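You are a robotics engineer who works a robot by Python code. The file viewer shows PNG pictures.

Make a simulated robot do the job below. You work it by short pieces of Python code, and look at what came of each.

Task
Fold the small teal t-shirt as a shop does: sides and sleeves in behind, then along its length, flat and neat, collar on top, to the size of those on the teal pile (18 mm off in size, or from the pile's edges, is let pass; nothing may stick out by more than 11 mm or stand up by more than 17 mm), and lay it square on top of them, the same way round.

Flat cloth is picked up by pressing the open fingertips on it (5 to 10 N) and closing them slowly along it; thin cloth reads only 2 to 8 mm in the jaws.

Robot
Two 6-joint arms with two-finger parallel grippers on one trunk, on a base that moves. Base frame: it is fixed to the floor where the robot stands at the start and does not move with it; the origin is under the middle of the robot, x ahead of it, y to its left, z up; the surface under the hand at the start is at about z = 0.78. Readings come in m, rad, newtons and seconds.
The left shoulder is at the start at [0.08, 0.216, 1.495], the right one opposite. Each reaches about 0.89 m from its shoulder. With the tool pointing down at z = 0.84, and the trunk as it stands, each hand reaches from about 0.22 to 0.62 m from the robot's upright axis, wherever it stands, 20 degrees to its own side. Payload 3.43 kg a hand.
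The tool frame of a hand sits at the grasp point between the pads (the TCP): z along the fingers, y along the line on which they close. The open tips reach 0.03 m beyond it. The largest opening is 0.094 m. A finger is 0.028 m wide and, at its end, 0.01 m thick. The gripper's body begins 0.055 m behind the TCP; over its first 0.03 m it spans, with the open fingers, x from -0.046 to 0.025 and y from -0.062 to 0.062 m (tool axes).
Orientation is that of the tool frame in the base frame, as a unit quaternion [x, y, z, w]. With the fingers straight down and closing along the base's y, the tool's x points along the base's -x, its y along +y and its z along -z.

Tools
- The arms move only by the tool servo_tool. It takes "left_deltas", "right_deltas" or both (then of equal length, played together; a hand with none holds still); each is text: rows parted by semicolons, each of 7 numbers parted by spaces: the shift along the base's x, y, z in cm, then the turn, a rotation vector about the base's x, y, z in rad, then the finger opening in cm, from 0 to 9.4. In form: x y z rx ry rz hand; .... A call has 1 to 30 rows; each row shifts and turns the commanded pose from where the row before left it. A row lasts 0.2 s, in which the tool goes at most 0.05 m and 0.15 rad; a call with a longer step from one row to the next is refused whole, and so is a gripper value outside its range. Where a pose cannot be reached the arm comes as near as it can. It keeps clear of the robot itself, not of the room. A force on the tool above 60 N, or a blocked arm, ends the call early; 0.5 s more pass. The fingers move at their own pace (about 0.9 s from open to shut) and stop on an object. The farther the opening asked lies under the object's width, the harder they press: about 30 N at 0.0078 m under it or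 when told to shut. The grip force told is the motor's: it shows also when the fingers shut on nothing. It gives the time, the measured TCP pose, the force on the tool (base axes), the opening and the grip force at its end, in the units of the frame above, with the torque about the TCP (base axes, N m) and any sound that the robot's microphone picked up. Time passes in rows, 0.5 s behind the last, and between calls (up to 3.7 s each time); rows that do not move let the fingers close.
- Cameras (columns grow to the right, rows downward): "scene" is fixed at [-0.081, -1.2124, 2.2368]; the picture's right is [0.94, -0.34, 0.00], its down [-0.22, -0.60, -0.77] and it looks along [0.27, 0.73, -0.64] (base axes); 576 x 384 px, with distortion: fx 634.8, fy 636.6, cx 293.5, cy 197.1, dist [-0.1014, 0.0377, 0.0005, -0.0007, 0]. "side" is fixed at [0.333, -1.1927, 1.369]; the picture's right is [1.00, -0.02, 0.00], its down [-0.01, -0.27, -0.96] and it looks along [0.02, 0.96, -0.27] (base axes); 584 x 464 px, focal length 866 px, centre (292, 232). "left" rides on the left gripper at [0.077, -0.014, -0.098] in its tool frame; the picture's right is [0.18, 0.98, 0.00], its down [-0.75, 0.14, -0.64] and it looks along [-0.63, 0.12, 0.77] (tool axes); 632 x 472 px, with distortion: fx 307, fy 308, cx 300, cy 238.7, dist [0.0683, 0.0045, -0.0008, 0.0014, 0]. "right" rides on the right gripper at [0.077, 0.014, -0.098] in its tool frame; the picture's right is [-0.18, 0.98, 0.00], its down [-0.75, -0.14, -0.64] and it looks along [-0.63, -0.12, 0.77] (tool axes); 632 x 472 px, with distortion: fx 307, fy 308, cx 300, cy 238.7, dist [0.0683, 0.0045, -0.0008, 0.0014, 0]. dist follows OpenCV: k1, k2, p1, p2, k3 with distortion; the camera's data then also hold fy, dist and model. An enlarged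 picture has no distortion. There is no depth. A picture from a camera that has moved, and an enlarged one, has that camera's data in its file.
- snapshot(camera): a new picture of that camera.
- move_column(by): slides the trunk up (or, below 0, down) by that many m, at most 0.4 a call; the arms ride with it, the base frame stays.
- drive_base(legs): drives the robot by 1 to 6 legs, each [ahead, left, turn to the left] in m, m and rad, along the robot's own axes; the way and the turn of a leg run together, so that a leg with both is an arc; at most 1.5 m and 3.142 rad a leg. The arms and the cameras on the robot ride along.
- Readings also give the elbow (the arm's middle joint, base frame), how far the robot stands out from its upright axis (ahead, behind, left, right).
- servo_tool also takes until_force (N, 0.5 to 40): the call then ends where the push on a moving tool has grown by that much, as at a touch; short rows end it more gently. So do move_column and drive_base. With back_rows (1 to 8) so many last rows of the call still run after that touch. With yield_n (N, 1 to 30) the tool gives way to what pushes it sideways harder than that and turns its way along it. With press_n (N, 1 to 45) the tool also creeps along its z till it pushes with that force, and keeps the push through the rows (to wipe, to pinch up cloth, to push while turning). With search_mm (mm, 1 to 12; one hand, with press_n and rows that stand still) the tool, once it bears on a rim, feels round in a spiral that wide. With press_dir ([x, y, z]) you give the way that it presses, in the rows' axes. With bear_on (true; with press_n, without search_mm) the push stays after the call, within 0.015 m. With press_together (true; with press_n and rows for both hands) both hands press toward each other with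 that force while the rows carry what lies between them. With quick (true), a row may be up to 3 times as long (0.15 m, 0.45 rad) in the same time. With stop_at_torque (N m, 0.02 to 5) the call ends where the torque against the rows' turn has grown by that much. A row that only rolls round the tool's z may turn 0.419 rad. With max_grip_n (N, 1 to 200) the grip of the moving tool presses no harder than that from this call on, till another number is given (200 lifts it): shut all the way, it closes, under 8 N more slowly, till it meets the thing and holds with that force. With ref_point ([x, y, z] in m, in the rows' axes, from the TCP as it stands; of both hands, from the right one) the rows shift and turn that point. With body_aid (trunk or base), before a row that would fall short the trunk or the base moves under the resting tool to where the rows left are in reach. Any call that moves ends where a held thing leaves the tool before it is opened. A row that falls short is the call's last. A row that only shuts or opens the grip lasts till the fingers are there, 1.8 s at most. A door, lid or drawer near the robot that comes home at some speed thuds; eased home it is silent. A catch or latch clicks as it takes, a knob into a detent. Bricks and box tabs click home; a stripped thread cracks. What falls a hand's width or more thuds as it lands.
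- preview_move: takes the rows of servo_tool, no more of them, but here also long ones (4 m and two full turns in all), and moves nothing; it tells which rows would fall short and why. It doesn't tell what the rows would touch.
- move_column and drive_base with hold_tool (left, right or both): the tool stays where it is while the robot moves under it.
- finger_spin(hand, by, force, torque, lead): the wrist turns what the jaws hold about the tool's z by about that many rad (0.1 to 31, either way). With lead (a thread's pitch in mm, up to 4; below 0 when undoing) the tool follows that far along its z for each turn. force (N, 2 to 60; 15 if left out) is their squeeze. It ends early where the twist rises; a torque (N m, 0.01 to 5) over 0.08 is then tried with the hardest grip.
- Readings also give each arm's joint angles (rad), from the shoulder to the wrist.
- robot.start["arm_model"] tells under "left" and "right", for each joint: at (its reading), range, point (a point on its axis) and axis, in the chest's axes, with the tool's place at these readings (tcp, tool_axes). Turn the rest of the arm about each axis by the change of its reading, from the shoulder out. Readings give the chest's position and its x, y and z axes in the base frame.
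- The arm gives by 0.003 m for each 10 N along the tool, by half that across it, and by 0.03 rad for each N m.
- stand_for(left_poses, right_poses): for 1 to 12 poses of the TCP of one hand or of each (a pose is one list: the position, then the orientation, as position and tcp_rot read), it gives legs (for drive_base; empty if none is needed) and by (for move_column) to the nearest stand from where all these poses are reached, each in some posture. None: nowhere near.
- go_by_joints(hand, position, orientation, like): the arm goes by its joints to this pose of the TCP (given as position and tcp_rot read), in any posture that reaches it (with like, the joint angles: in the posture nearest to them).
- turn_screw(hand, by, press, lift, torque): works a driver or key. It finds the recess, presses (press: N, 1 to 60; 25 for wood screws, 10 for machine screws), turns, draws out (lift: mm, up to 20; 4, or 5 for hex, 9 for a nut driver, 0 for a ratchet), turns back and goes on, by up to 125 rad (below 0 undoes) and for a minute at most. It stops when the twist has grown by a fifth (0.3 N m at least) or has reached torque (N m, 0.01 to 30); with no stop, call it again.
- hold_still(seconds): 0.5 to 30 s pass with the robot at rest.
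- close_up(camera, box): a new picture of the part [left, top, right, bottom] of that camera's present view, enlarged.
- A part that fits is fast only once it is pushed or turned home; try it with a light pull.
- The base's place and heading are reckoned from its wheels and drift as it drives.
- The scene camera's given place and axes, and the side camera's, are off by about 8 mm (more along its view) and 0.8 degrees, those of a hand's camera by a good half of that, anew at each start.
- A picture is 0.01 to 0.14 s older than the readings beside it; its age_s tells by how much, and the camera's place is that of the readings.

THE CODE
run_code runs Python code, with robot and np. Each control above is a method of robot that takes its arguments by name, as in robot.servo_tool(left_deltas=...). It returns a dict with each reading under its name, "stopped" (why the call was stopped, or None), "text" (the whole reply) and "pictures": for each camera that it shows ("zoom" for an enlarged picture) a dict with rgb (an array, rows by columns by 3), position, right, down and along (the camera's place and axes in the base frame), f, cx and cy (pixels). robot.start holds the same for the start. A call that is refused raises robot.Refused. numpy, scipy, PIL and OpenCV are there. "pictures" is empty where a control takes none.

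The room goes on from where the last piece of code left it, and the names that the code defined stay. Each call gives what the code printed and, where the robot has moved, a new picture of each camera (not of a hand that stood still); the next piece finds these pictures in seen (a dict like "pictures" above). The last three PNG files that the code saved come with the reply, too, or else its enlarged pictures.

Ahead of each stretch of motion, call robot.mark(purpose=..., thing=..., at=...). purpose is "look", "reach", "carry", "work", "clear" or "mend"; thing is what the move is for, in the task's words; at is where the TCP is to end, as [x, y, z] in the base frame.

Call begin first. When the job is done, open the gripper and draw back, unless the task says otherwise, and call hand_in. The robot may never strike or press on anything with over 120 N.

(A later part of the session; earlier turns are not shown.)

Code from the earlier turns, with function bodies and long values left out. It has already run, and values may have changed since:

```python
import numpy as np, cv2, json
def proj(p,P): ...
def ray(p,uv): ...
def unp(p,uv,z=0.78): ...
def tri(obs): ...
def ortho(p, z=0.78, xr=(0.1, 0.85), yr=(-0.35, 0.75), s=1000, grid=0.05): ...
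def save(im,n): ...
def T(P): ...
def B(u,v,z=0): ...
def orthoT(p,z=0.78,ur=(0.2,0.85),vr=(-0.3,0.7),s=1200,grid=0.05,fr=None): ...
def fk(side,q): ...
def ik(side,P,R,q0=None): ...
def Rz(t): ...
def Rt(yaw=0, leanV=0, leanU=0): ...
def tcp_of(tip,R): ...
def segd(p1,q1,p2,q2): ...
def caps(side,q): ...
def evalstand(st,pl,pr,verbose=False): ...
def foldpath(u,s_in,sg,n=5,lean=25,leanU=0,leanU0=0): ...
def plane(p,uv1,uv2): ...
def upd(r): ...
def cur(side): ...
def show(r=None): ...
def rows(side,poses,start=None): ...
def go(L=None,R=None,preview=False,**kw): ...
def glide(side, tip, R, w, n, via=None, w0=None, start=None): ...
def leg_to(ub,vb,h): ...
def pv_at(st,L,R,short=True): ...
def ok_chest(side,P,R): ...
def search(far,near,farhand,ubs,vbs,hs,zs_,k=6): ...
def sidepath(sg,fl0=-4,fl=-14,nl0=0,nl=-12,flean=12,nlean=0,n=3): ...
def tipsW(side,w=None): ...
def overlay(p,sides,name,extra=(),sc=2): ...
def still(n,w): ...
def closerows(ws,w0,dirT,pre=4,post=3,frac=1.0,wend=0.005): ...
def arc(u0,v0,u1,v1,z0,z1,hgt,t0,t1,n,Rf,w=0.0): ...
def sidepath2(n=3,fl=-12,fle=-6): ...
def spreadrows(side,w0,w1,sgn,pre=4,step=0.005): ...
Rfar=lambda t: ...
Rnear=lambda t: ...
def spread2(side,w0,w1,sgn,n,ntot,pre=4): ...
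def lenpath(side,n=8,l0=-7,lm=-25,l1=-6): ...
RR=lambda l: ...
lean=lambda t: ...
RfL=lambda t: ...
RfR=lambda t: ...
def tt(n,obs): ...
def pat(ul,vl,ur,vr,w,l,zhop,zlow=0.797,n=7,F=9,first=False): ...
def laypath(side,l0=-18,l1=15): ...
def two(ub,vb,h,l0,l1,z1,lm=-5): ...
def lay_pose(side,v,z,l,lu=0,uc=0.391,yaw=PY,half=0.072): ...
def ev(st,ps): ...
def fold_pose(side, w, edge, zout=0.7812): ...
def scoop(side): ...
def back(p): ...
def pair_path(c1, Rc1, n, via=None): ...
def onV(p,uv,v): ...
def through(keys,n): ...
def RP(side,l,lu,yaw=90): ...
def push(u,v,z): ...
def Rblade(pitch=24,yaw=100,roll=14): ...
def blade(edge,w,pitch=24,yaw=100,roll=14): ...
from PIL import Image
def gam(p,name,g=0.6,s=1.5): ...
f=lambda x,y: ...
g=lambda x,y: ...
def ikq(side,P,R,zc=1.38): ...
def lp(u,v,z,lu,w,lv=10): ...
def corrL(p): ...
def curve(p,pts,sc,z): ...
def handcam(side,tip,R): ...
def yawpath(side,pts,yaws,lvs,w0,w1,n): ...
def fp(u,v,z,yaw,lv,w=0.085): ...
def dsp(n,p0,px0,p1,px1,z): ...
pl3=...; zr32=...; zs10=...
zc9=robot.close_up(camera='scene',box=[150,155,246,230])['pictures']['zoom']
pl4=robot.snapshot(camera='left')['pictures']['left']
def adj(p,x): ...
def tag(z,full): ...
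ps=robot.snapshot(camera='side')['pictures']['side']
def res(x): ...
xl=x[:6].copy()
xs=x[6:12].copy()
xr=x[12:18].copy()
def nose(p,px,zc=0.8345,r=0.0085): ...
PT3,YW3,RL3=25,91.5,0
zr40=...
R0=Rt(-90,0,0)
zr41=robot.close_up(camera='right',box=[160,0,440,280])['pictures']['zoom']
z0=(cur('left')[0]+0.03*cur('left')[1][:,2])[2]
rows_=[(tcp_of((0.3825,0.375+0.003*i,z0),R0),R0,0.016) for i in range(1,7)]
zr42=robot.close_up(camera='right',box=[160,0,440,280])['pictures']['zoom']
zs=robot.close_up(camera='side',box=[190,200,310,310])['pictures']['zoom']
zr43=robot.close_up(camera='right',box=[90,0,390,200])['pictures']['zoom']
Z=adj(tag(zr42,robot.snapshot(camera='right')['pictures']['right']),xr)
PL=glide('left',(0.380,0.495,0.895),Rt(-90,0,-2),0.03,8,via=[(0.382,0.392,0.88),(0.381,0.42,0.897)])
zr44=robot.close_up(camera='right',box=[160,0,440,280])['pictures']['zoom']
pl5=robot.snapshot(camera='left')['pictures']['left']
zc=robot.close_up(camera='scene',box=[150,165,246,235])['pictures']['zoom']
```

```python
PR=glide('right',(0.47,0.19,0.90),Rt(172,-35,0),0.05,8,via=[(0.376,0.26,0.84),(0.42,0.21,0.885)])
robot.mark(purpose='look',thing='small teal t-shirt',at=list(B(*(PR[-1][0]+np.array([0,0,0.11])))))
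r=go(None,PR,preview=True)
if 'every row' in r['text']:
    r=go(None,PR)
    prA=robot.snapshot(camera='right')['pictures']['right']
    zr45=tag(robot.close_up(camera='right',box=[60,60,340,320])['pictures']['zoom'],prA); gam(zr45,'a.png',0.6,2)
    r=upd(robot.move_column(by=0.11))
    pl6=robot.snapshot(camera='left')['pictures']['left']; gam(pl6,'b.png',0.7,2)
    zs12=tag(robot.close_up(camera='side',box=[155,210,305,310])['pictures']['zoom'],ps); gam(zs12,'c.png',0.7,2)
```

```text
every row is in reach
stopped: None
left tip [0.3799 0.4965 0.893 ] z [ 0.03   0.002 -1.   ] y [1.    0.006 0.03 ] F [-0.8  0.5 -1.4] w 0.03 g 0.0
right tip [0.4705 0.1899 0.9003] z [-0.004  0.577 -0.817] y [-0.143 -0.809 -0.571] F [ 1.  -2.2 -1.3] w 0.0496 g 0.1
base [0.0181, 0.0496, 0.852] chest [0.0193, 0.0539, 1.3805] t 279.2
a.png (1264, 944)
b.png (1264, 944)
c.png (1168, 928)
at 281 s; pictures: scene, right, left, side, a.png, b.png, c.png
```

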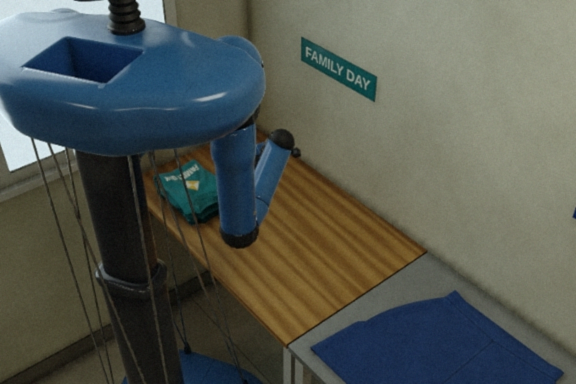

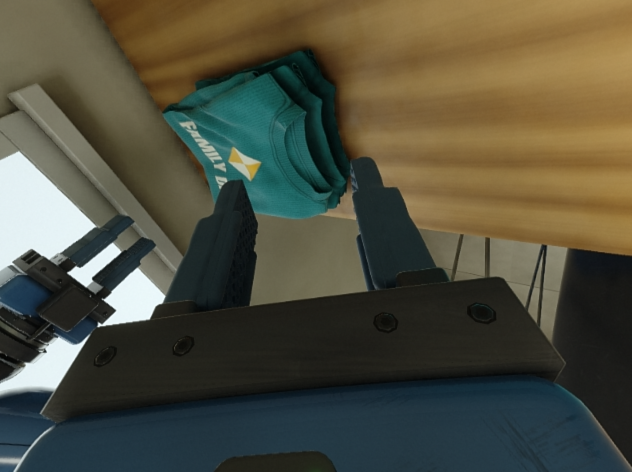

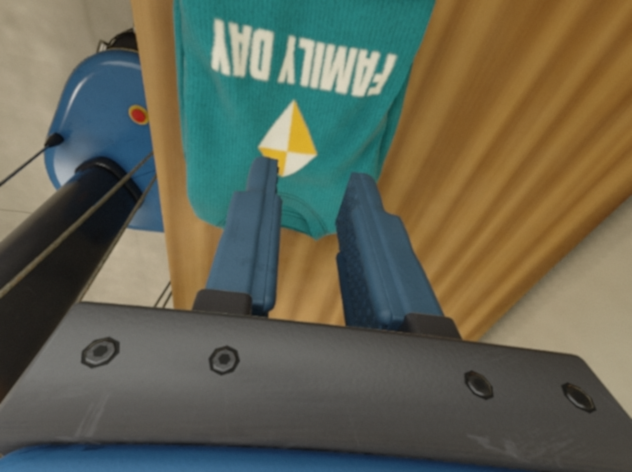

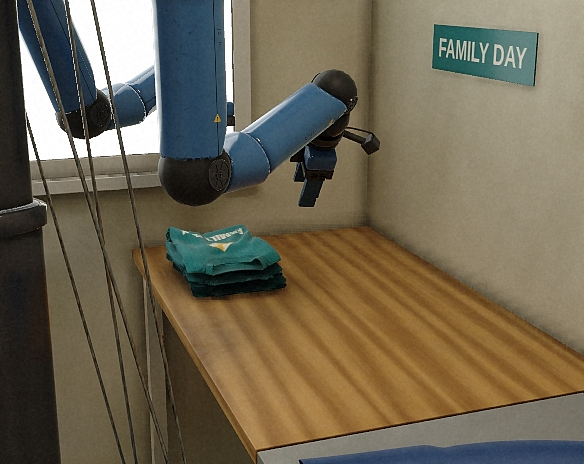

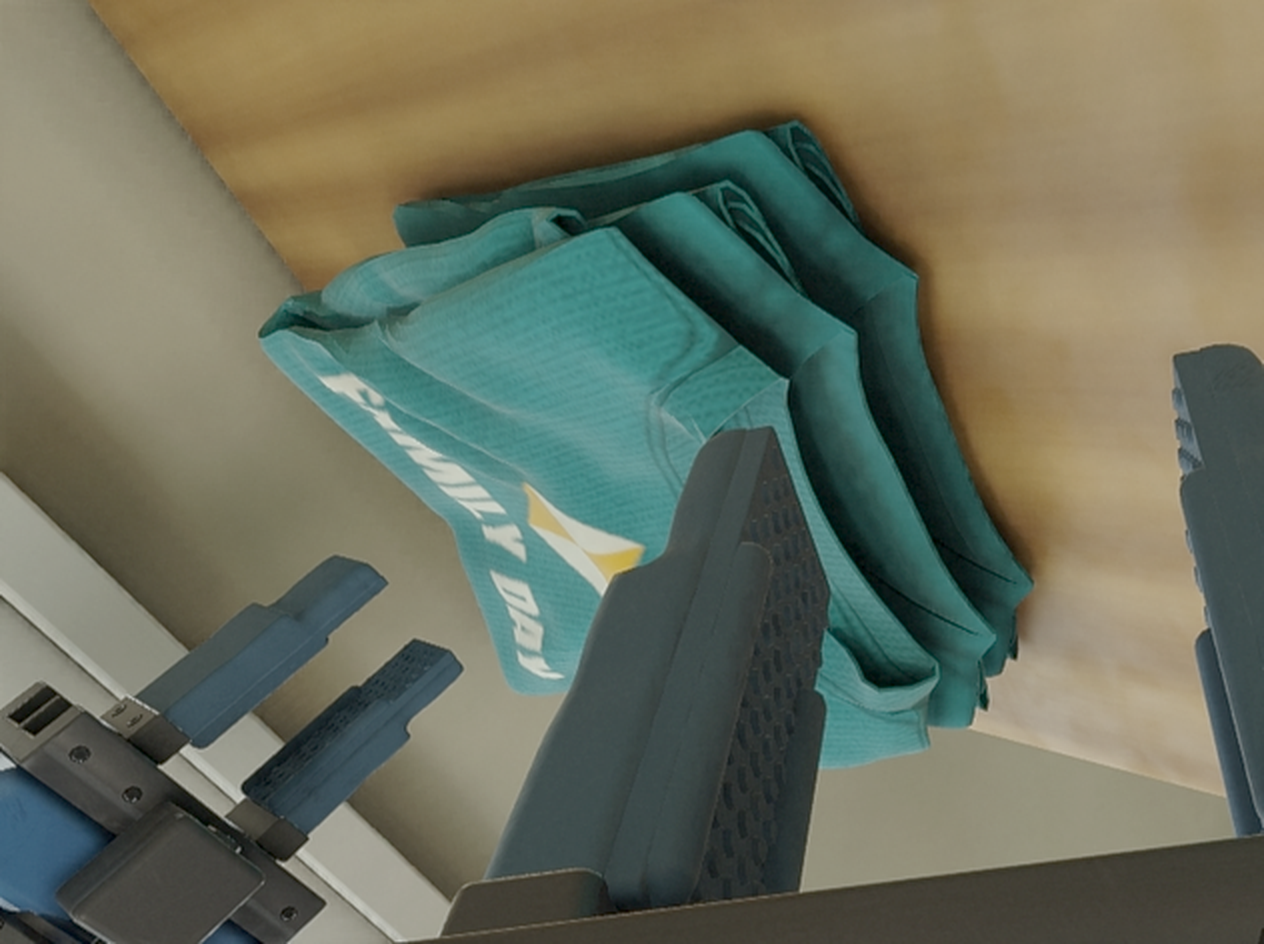

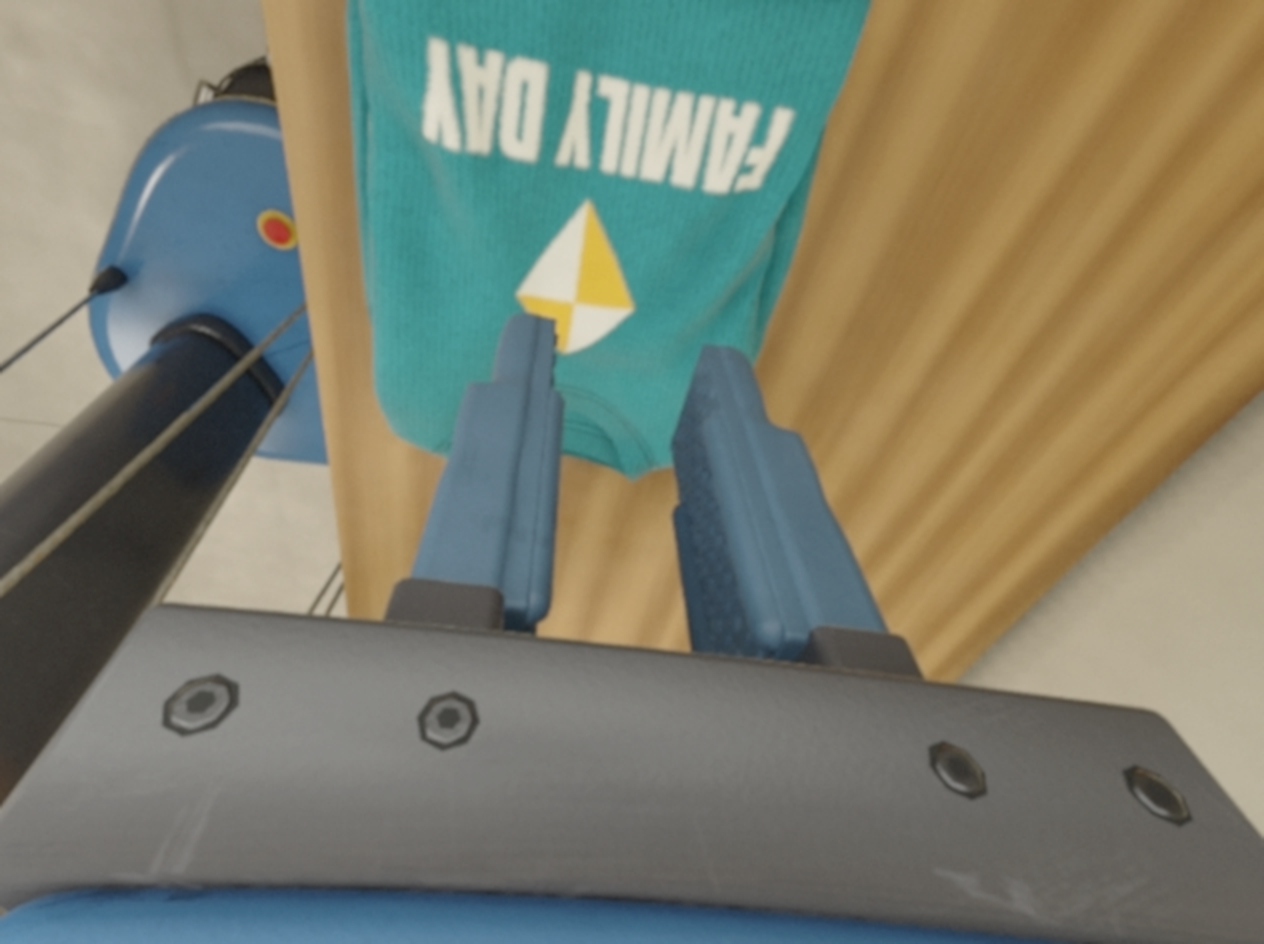

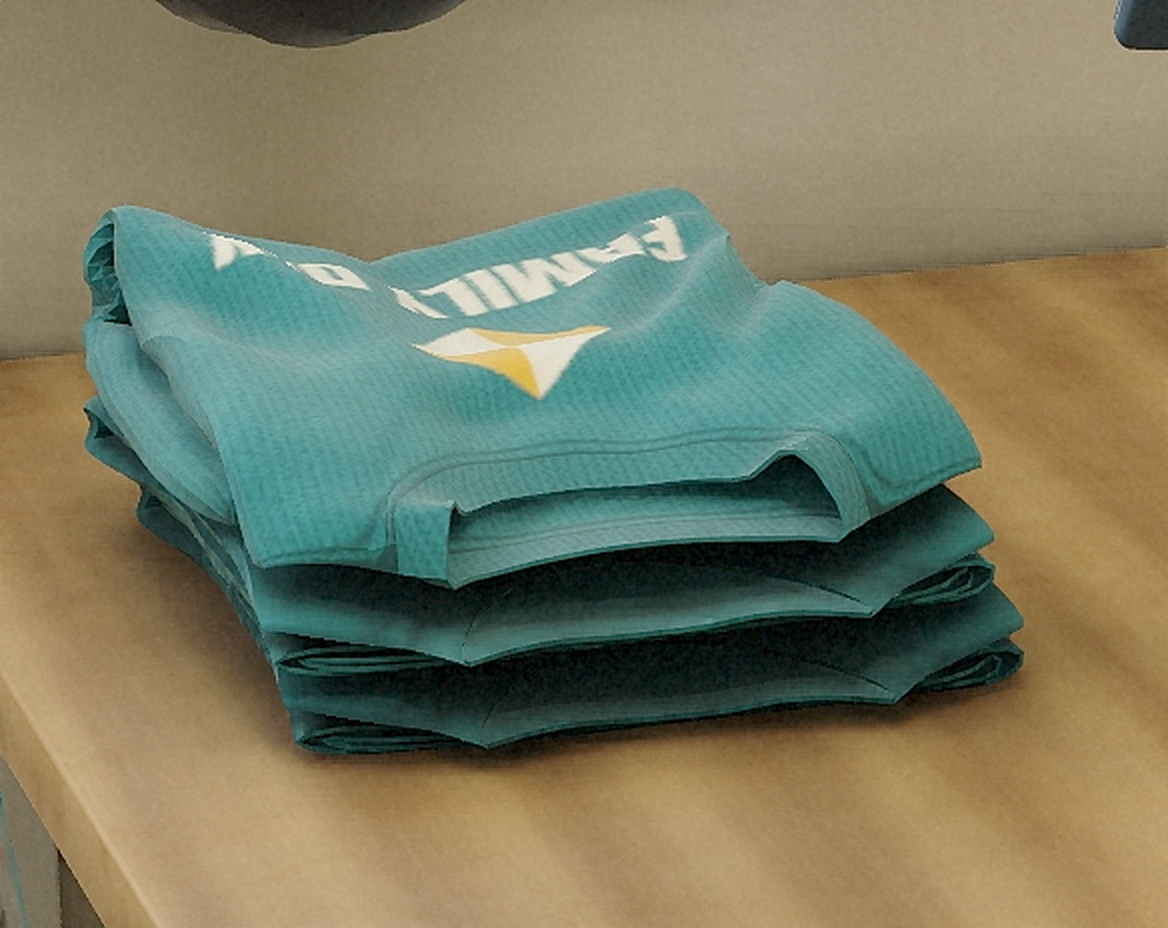

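```python
prB=robot.snapshot(camera='right')['pictures']['right']
zr46=tag(robot.close_up(camera='right',box=[150,40,360,230])['pictures']['zoom'],prB); gam(zr46,'a.png',0.6,2)
zc11=robot.close_up(camera='scene',box=[150,155,246,230])['pictures']['zoom']
im=np.concatenate([zc9['rgb'][:,30:480],zc11['rgb'][:,30:480]],1); Image.fromarray((255*(im/255.)**0.6).astype(np.uint8)).resize((1800,768),Image.LANCZOS).save('b.png')
A45=adj(zr45,xr); S12=adj(zs12,xs); L6=adj(pl6,xl); L5=adj(pl5,xl)
tt('far tip',[(A45,g(790,383)),(S12,g(841,540)),(L6,g(632,480))])
tt('near tip',[(A45,g(938,665)),(S12,g(455,589))])
tt('far sh',[(A45,g(613,228)),(S12,g(982,466))])
tt('near sh',[(A45,g(929,746)),(S12,g(262,566)),(L6,g(395,433))])
tt('PILE far tip',[(A45,g(856,333)),(S12,g(870,616))])
tt('PILE near tip',[(A45,g(996,638)),(S12,g(470,664))])
tt('dia',[(S12,g(508,346)),(L6,g(575,303)),(L5,g(581,444))])
tt('dia far',[(S12,g(610,326)),(L6,g(636,308)),(L5,g(663,452)),(A45,g(524,483))])
tt('dia near',[(S12,g(414,346)),(L6,g(515,297))])
tt('dia fold',[(S12,g(470,327)),(L6,g(588,199)),(L5,g(600,314))])
tt('far fold corner',[(A45,g(260,335)),(S12,g(680,188)),(L5,g(1062,12))])
tt('F top',[(L6,g(794,109)),(L5,g(918,202)),(S12,g(669,216))])
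tt('Y top',[(L6,g(428,39)),(L5,g(343,104)),(S12,g(205,231))])
print('hem far nose',[onV(A45,g(575,212),v_).round(4).tolist() for v_ in (0.357,0.365,0.373)])
```

```text
a.png (1264, 944)
far tip [0.4362 0.3236 0.8272] [0.001  0.0003 0.0012]
near tip [0.3335 0.3205 0.8271] [0.0001 0.0001]
far sh [0.483  0.3505 0.8338] [0.0003 0.0003]
near sh [0.2916 0.3417 0.8309] [0.0008 0.0022 0.0018]
PILE far tip [0.4394 0.3111 0.8102] [0. 0.]
PILE near tip [0.3335 0.3079 0.8115] [0.0002 0.0002]
dia [0.3819 0.4447 0.8498] [0.0005 0.0004 0.0007]
dia far [0.4101 0.4472 0.8515] [0.0004 0.0003 0.0001 0.0003]
dia near [0.3546 0.4437 0.8527] [0.0007 0.0007]
dia fold [0.3813 0.4878 0.8427] [0.0008 0.0008 0.0001]
far fold corner [0.465  0.5705 0.8512] [0.0003 0.0022 0.0019]
F top [0.4518 0.5342 0.8547] [0.0009 0.0003 0.0011]
Y top [0.3186 0.5328 0.8642] [0.0006 0.0003 0.0005]
hem far nose [[0.4891, 0.357, 0.8373], [0.4873, 0.365, 0.8325], [0.4855, 0.373, 0.8277]]
at 281 s; pictures: a.png, b.png
```

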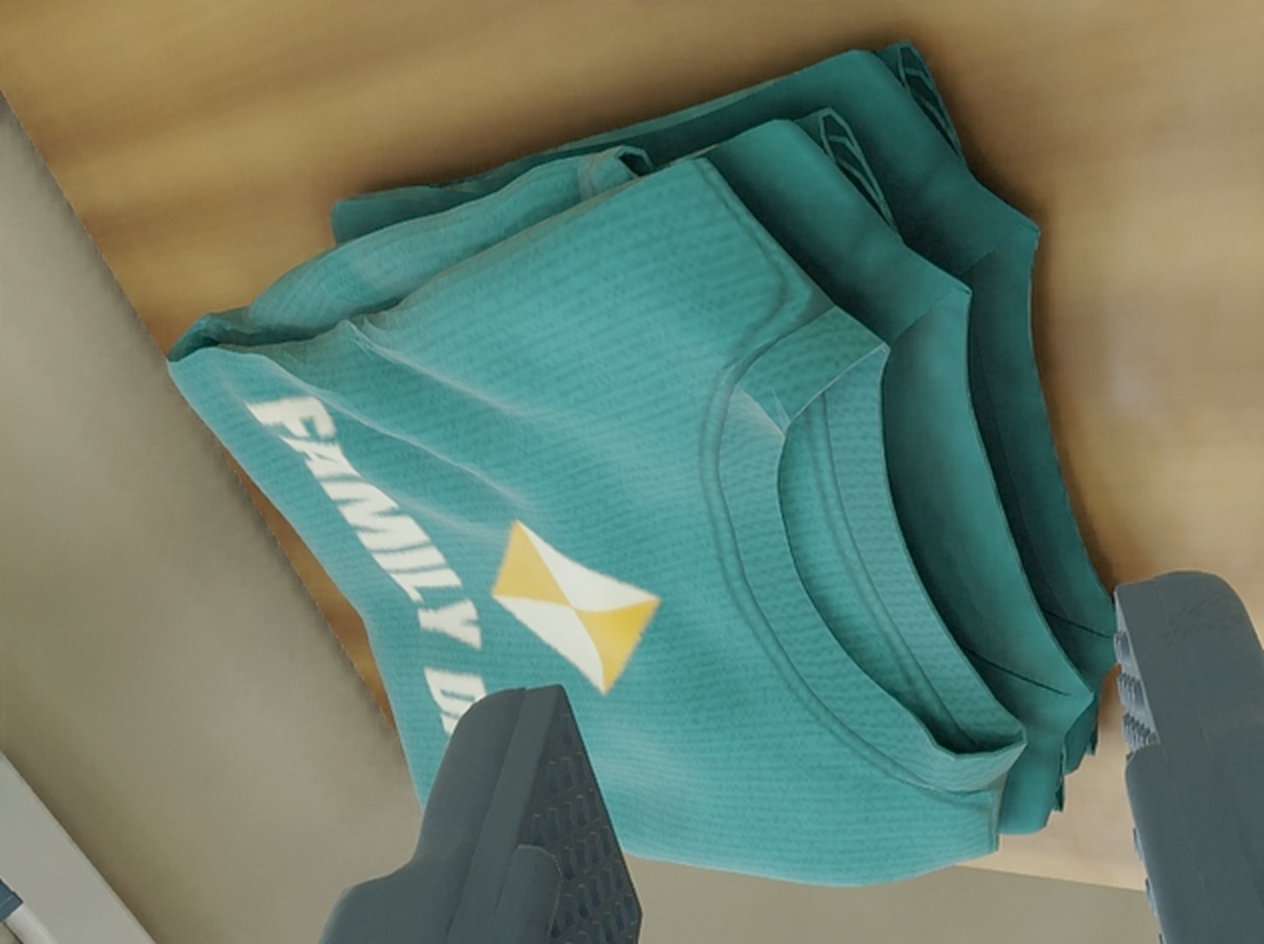

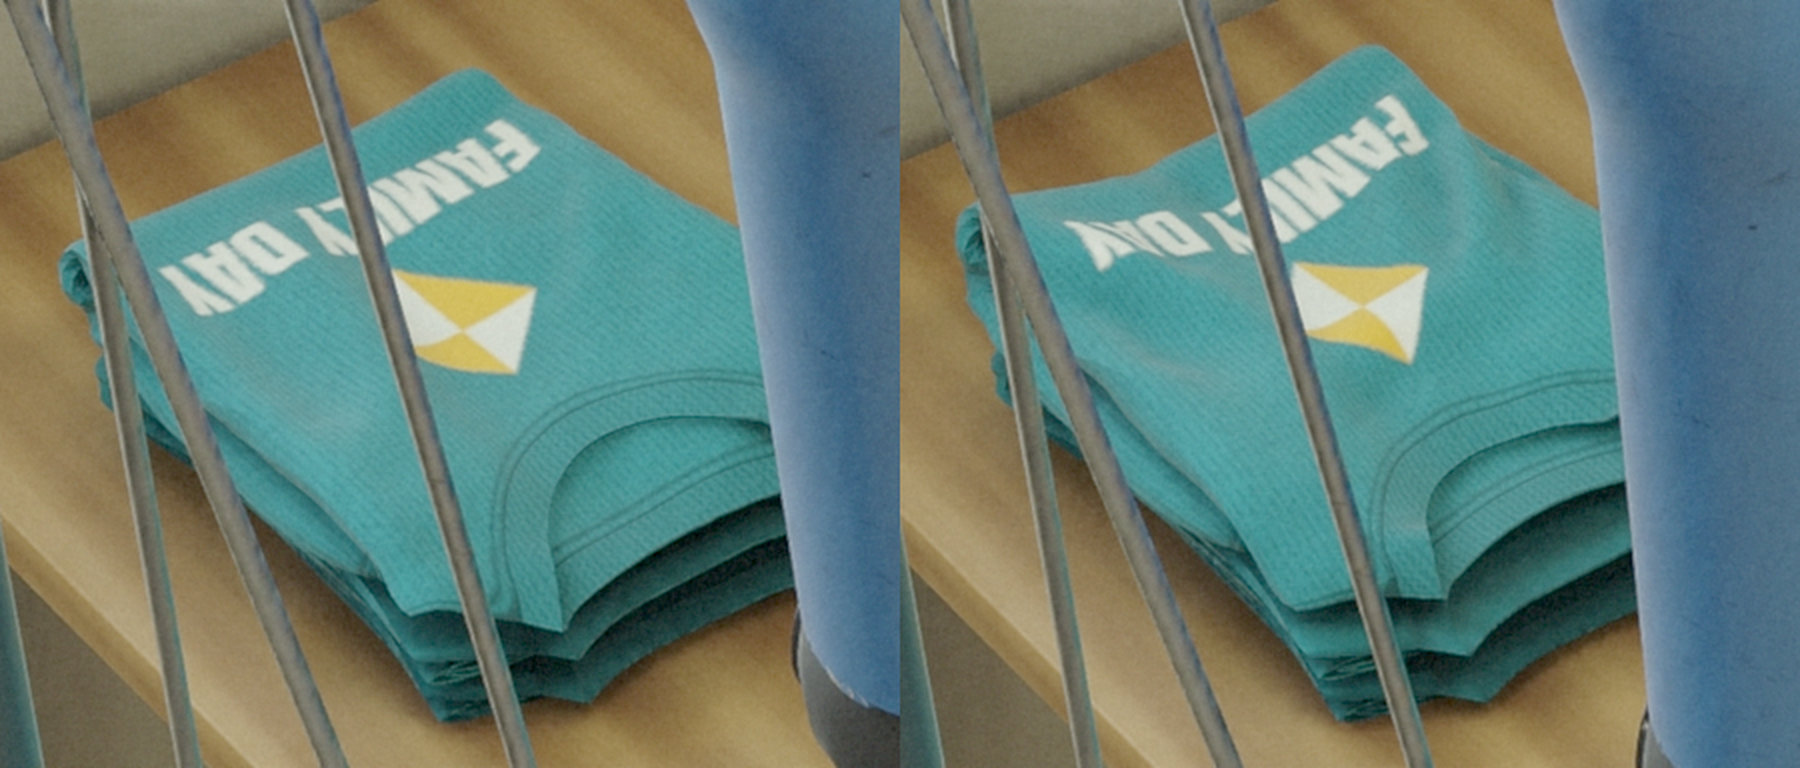

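```python
robot.mark(purpose='mend',thing='small teal t-shirt',at=list(B(0.382,0.405,0.861)))
r=upd(robot.move_column(by=-0.11))
n=9
pre=blade((0.376,0.298,0.8145),0.036,PT3,YW3,RL3)
PR=glide('right',pre[0]+0.03*pre[1][:,2],pre[1],0.036,n,via=[(0.42,0.21,0.875),(0.378,0.26,0.835)])+[blade((0.376,v_,0.8145),0.036,PT3,YW3,RL3)+(0.036,) for v_ in (0.303,0.306,0.306)]
PL=glide('left',(0.382,0.391,0.848),R0,0.016,n,via=[(0.381,0.42,0.893),(0.382,0.391,0.875)])+[(tcp_of((0.382,0.391,z),R0),R0,0.016) for z in (0.840,0.835,0.8316)]
r=go(PL,PR,preview=True)
if 'every row' in r['text']:
    r=go(PL,PR)
    zt=(cur('left')[0]+0.03*cur('left')[1][:,2])[2]
    if 0.8305<zt<0.833:
        r=go([(tcp_of((0.382,0.391+0.0033*i,0.8315),R0),R0,0.016) for i in range(1,5)],None,until_force=6)
    zr47=robot.close_up(camera='right',box=[160,0,440,280])['pictures']['zoom']; gam(zr47,'a.png',0.55)
    zc=robot.close_up(camera='scene',box=[150,165,246,235])['pictures']['zoom']; gam(zc,'c.png',0.6,1.5)
```

```text
every row is in reach
stopped: None
left tip [0.3821 0.3908 0.8313] z [ 0.007 -0.003 -1.   ] y [ 1.    -0.004  0.007] F [-0.2  0.7  2.6] w 0.016 g 0.1
right tip [0.3752 0.3128 0.8301] z [-0.025  0.904 -0.427] y [ 0.007 -0.427 -0.904] F [ 1.6 -3.2  0.2] w 0.0356 g 0.0
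base [0.0181, 0.0496, 0.852] chest [0.0189, 0.0534, 1.3805] t 285.9
stopped: None
left tip [0.3813 0.4033 0.832 ] z [ 0.     0.003 -1.   ] y [1.    0.006 0.   ] F [ 0.5 -0.9  0.9] w 0.016 g 0.0
right tip [0.3752 0.3125 0.8302] z [-0.025  0.904 -0.427] y [ 0.007 -0.427 -0.904] F [ 1.6 -3.2  0.3] w 0.0356 g 0.0
base [0.0181, 0.0496, 0.852] chest [0.0191, 0.053, 1.3804] t 287.3
a.png (948, 708)
c.png (864, 576)
at 288 s; pictures: scene, right, left, side, a.png, c.png
```

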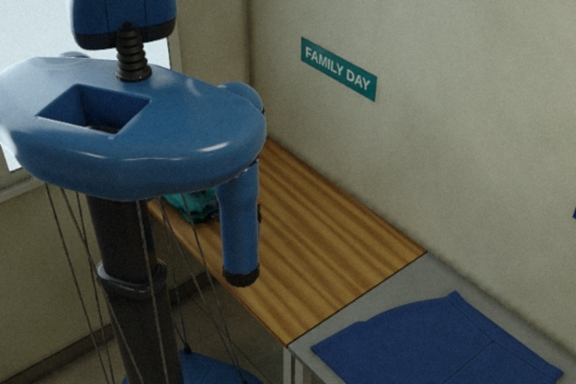

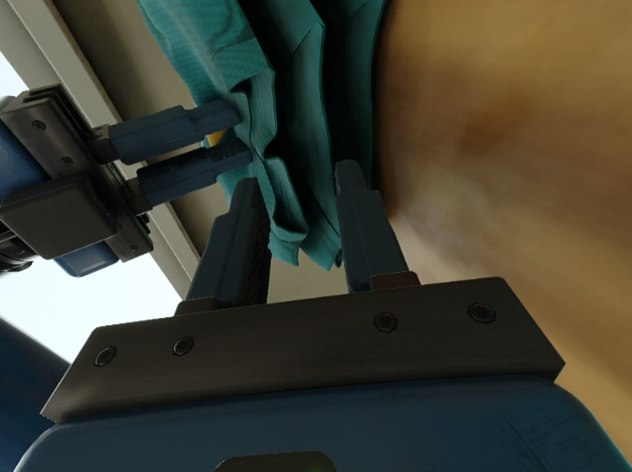

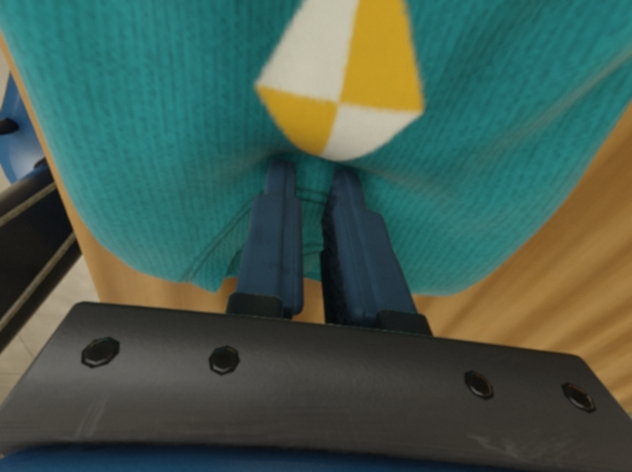

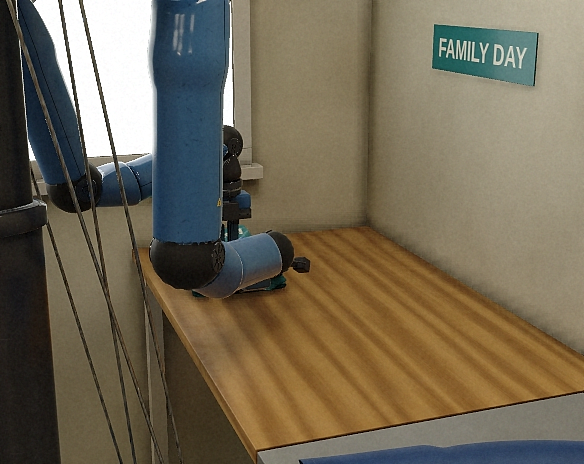

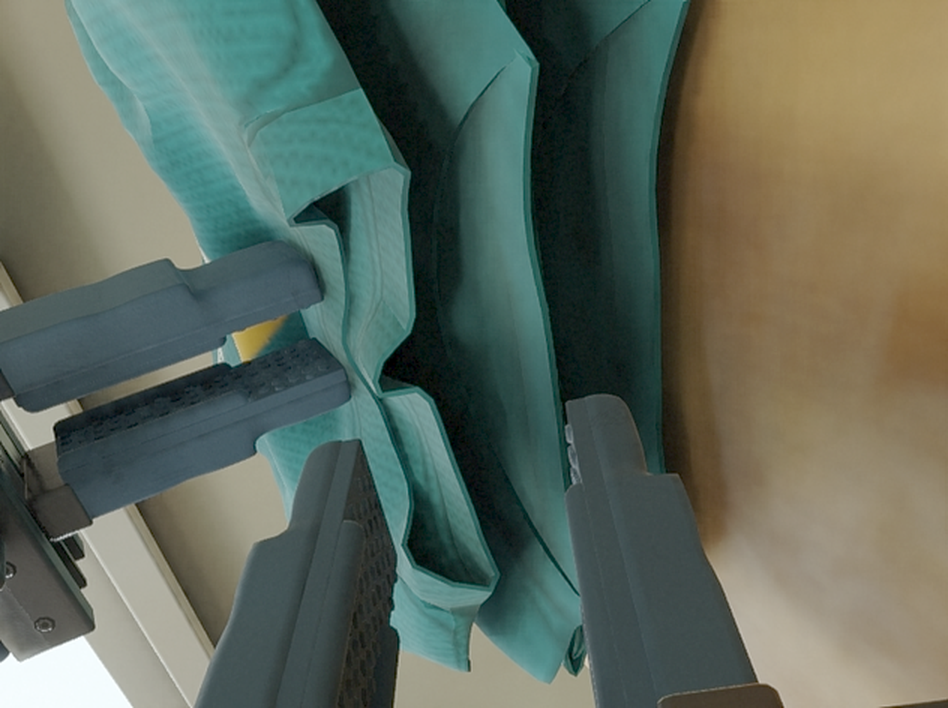

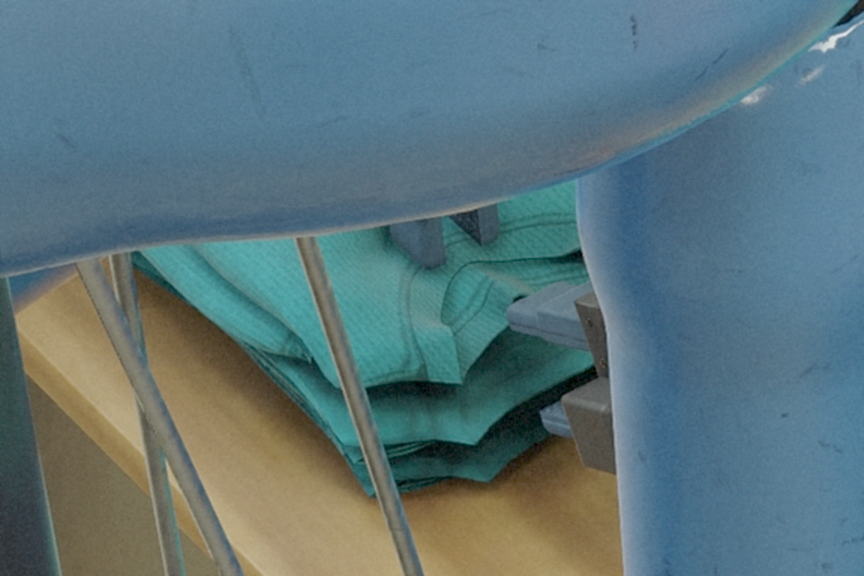

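```python
import inspect
pl=robot.snapshot(camera='left')['pictures']['left']
pr=robot.snapshot(camera='right')['pictures']['right']
zs=robot.close_up(camera='scene',box=[150,155,246,230])['pictures']['zoom']
gam(pl,'a.png',0.7,1.5); gam(pr,'b.png',0.7,1.5); gam(zs,'c.png',0.7,1.5)
print(cur('left')); print(cur('right'))
```

```text
a.png (948, 708)
b.png (948, 708)
c.png (864, 576)
(array([0.3812, 0.4033, 0.862 ]), array([[-0.0064,  1.    ,  0.0004],
       [ 1.    ,  0.0064,  0.0028],
       [ 0.0028,  0.0005, -1.    ]]))
(array([0.376 , 0.2854, 0.843 ]), array([[ 0.9997,  0.0071, -0.0248],
       [ 0.0254, -0.4266,  0.9041],
       [-0.0042, -0.9044, -0.4267]]))
at 288 s; pictures: a.png, b.png, c.png
```

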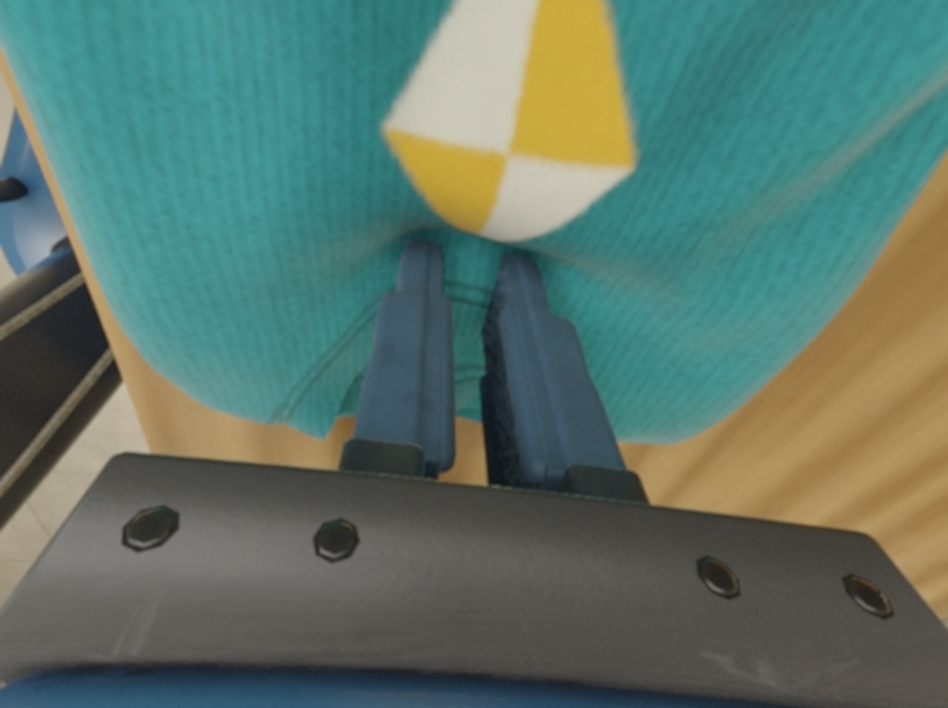

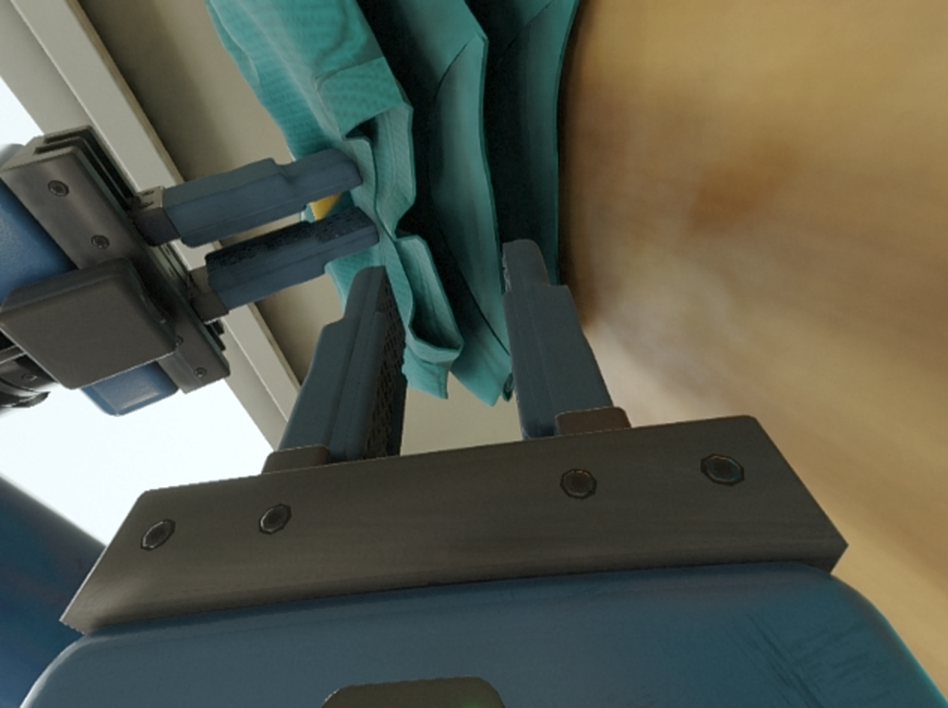

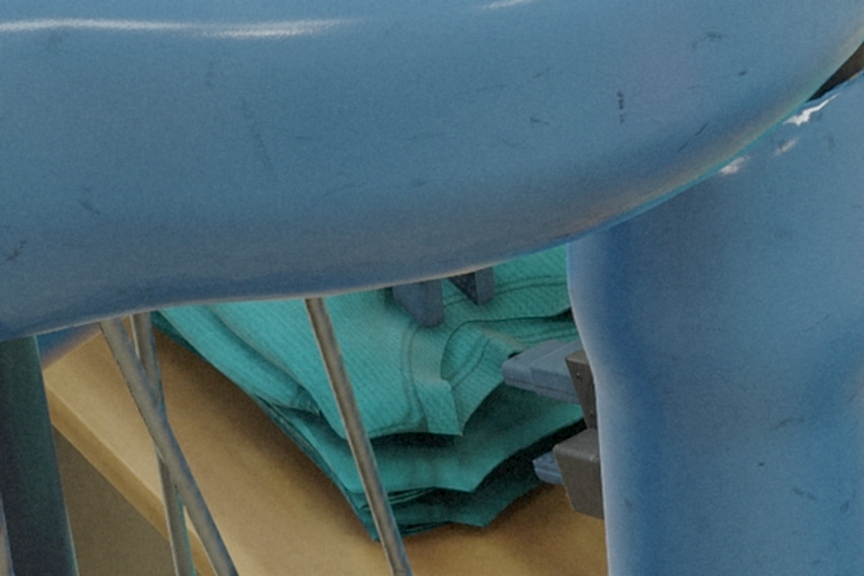

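```python
from PIL import Image
zr=robot.close_up(camera='right',box=[130,0,400,290])['pictures']['zoom']
im=zr['rgb'].astype(float)/255
im=(im**0.65*255).astype(np.uint8)
I=Image.fromarray(im).rotate(-90,expand=True)
I=I.resize((int(I.width*1.7),int(I.height*1.7)),Image.LANCZOS); I.save('a.png'); print(I.size, zr['rgb'].shape)
psc=robot.snapshot(camera='scene')['pictures']['scene']; gam(psc,'b.png',0.8,1.6)
psd=robot.snapshot(camera='side')['pictures']['side']; gam(psd,'c.png',0.8,1.5)
```

```text
(802, 1074) (472, 632, 3)
b.png (921, 614)
c.png (876, 696)
at 288 s; pictures: a.png, b.png, c.png
```

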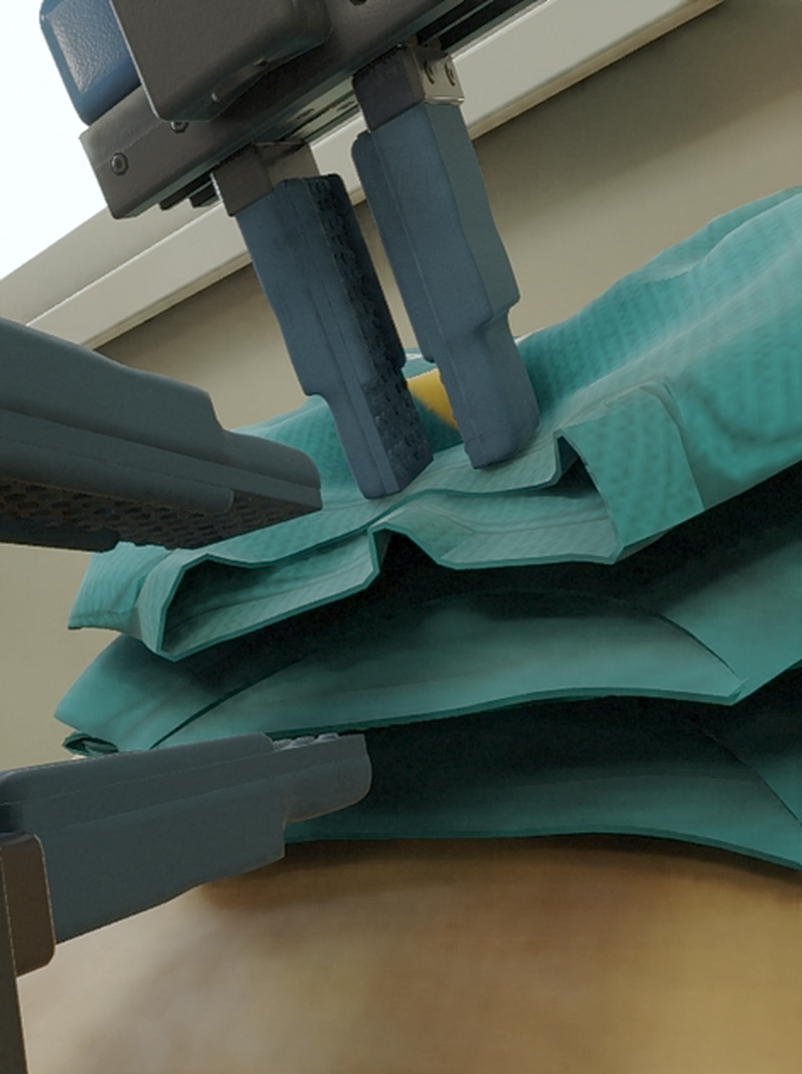

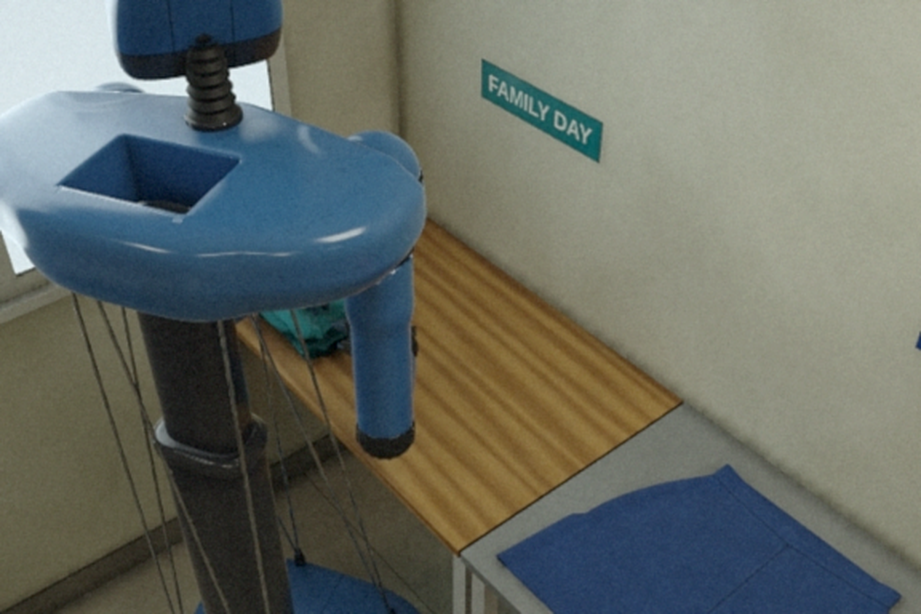

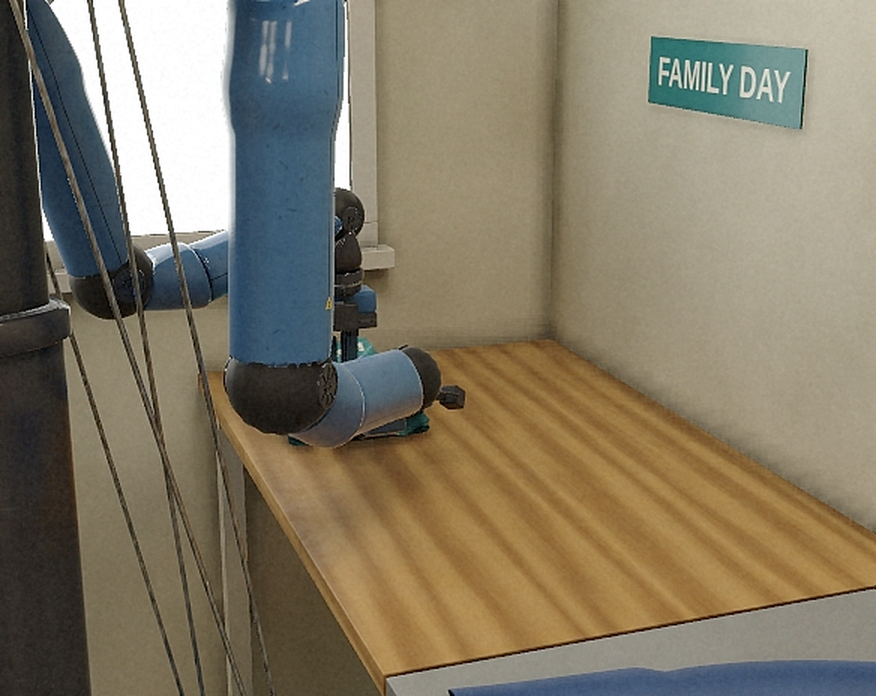

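```python
acc=[]
for i in range(6):
    z=robot.close_up(camera='right',box=[200,0,380,240])['pictures']['zoom']; acc.append(z['rgb'].astype(float))
im=np.mean(acc,0)/255
im=np.clip(im*2.2,0,1)**0.55
I=Image.fromarray((im*255).astype(np.uint8)).rotate(-90,expand=True)
I=I.resize((int(I.width*1.7),int(I.height*1.7)),Image.LANCZOS); I.save('a.png')
names=[k for k,v in list(globals().items()) if isinstance(v,dict) and 'rgb' in v]
print(len(names)); print([(k,np.round(T(np.array(globals()[k]['position'])),2).tolist()) for k in names[-45:]])
```

```text
124
[('zr29', [0.42, 0.22, 0.94]), ('zl29', [0.26, 0.47, 0.93]), ('zc7', [-0.46, -1.12, 2.24]), ('zr30', [0.42, 0.22, 0.94]), ('zl30', [0.23, 0.49, 0.98]), ('zc8', [-0.46, -1.12, 2.24]), ('zs8', [-0.06, -1.24, 1.37]), ('zr31', [0.37, 0.16, 0.9]), ('zl31', [0.23, 0.49, 0.98]), ('zs9', [-0.06, -1.24, 1.37]), ('pl3', [0.36, 0.58, 1.02]), ('zr32', [0.57, 0.08, 1.02]), ('zl33', [0.37, 0.58, 1.14]), ('zs10', [-0.06, -1.24, 1.37]), ('zr33', [0.57, 0.08, 1.14]), ('zc9', [-0.46, -1.12, 2.24]), ('pl4', [0.37, 0.58, 1.14]), ('zc10', [-0.46, -1.12, 2.24]), ('zs11', [-0.06, -1.24, 1.37]), ('prn', [0.57, 0.08, 1.14]), ('S3', [-0.06, -1.24, 1.37]), ('S10', [-0.06, -1.24, 1.37]), ('R33', [0.57, 0.08, 1.14]), ('R32', [0.57, 0.08, 1.02]), ('zr40', [0.45, 0.19, 0.87]), ('Z', [0.46, 0.19, 0.88]), ('zr41', [0.45, 0.19, 0.87]), ('zr42', [0.45, 0.19, 0.87]), ('zr43', [0.45, 0.19, 0.87]), ('zr44', [0.45, 0.19, 0.87]), ('pl5', [0.36, 0.57, 1.02]), ('prA', [0.54, 0.1, 0.99]), ('zr45', [0.54, 0.1, 0.99]), ('pl6', [0.36, 0.57, 1.13]), ('zs12', [-0.06, -1.24, 1.37]), ('prB', [0.54, 0.09, 1.1]), ('zr46', [0.54, 0.09, 1.1]), ('zc11', [-0.46, -1.12, 2.24]), ('A45', [0.55, 0.09, 0.99]), ('S12', [-0.06, -1.23, 1.38]), ('L6', [0.36, 0.57, 1.12]), ('L5', [0.36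, 0.57, 1.01]), ('zr47', [0.45, 0.19, 0.87]), ('psc', [-0.46, -1.12, 2.24]), ('psd', [-0.06, -1.24, 1.37])]
at 288 s; pictures: a.png
```

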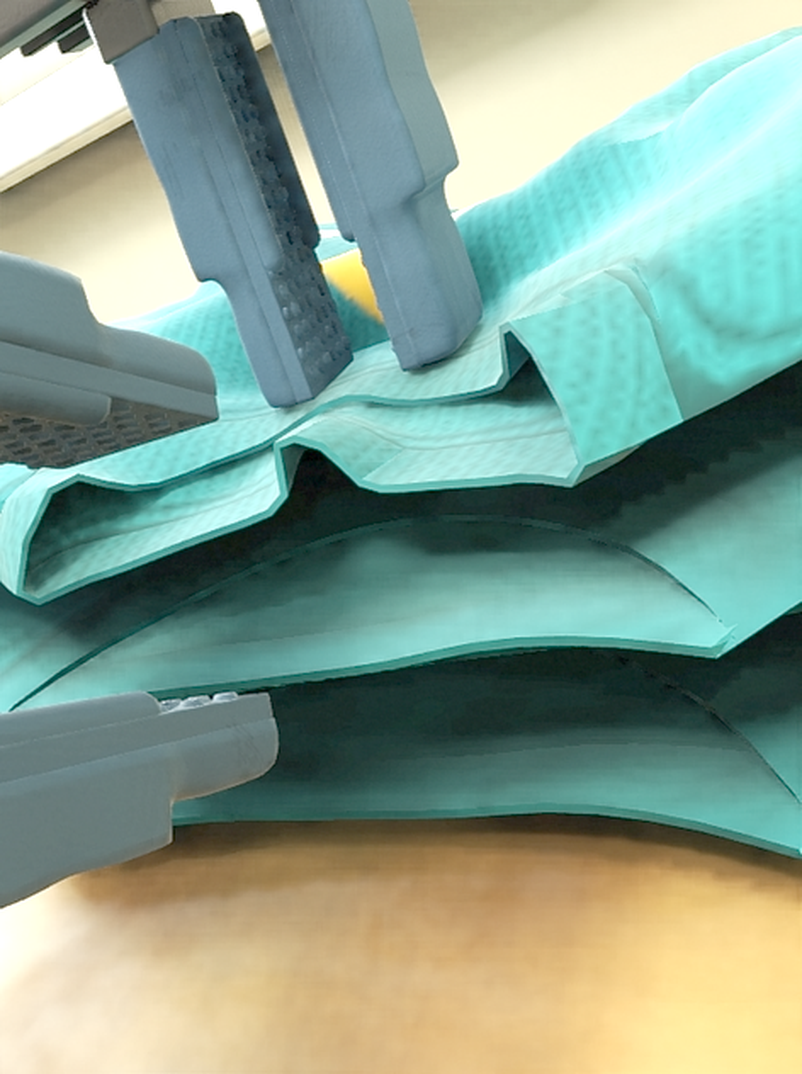

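```python
def G(p,g_=0.7):
    return Image.fromarray(((p['rgb']/255.)**g_*255).astype(np.uint8))
def mos(ims,name,cols=2):
    w=max(i.width for i in ims); h=max(i.height for i in ims); rows=(len(ims)+cols-1)//cols
    M=Image.new('RGB',(w*cols,h*rows))
    for k,i in enumerate(ims): M.paste(i,((k%cols)*w,(k//cols)*h))
    M.save(name)
mos([G(pl3),G(pl5),G(pl4),G(pl6)],'a.png')
mos([G(zs10),G(zs12),G(zr32),G(zr45)],'b.png')
mos([G(z,0.5).rotate(-90,expand=True) for z in (zr40,zr41,zr42,zr43,zr44,zr47)],'c.png',3)
```

```text
at 288 s; pictures: a.png, b.png, c.png
```

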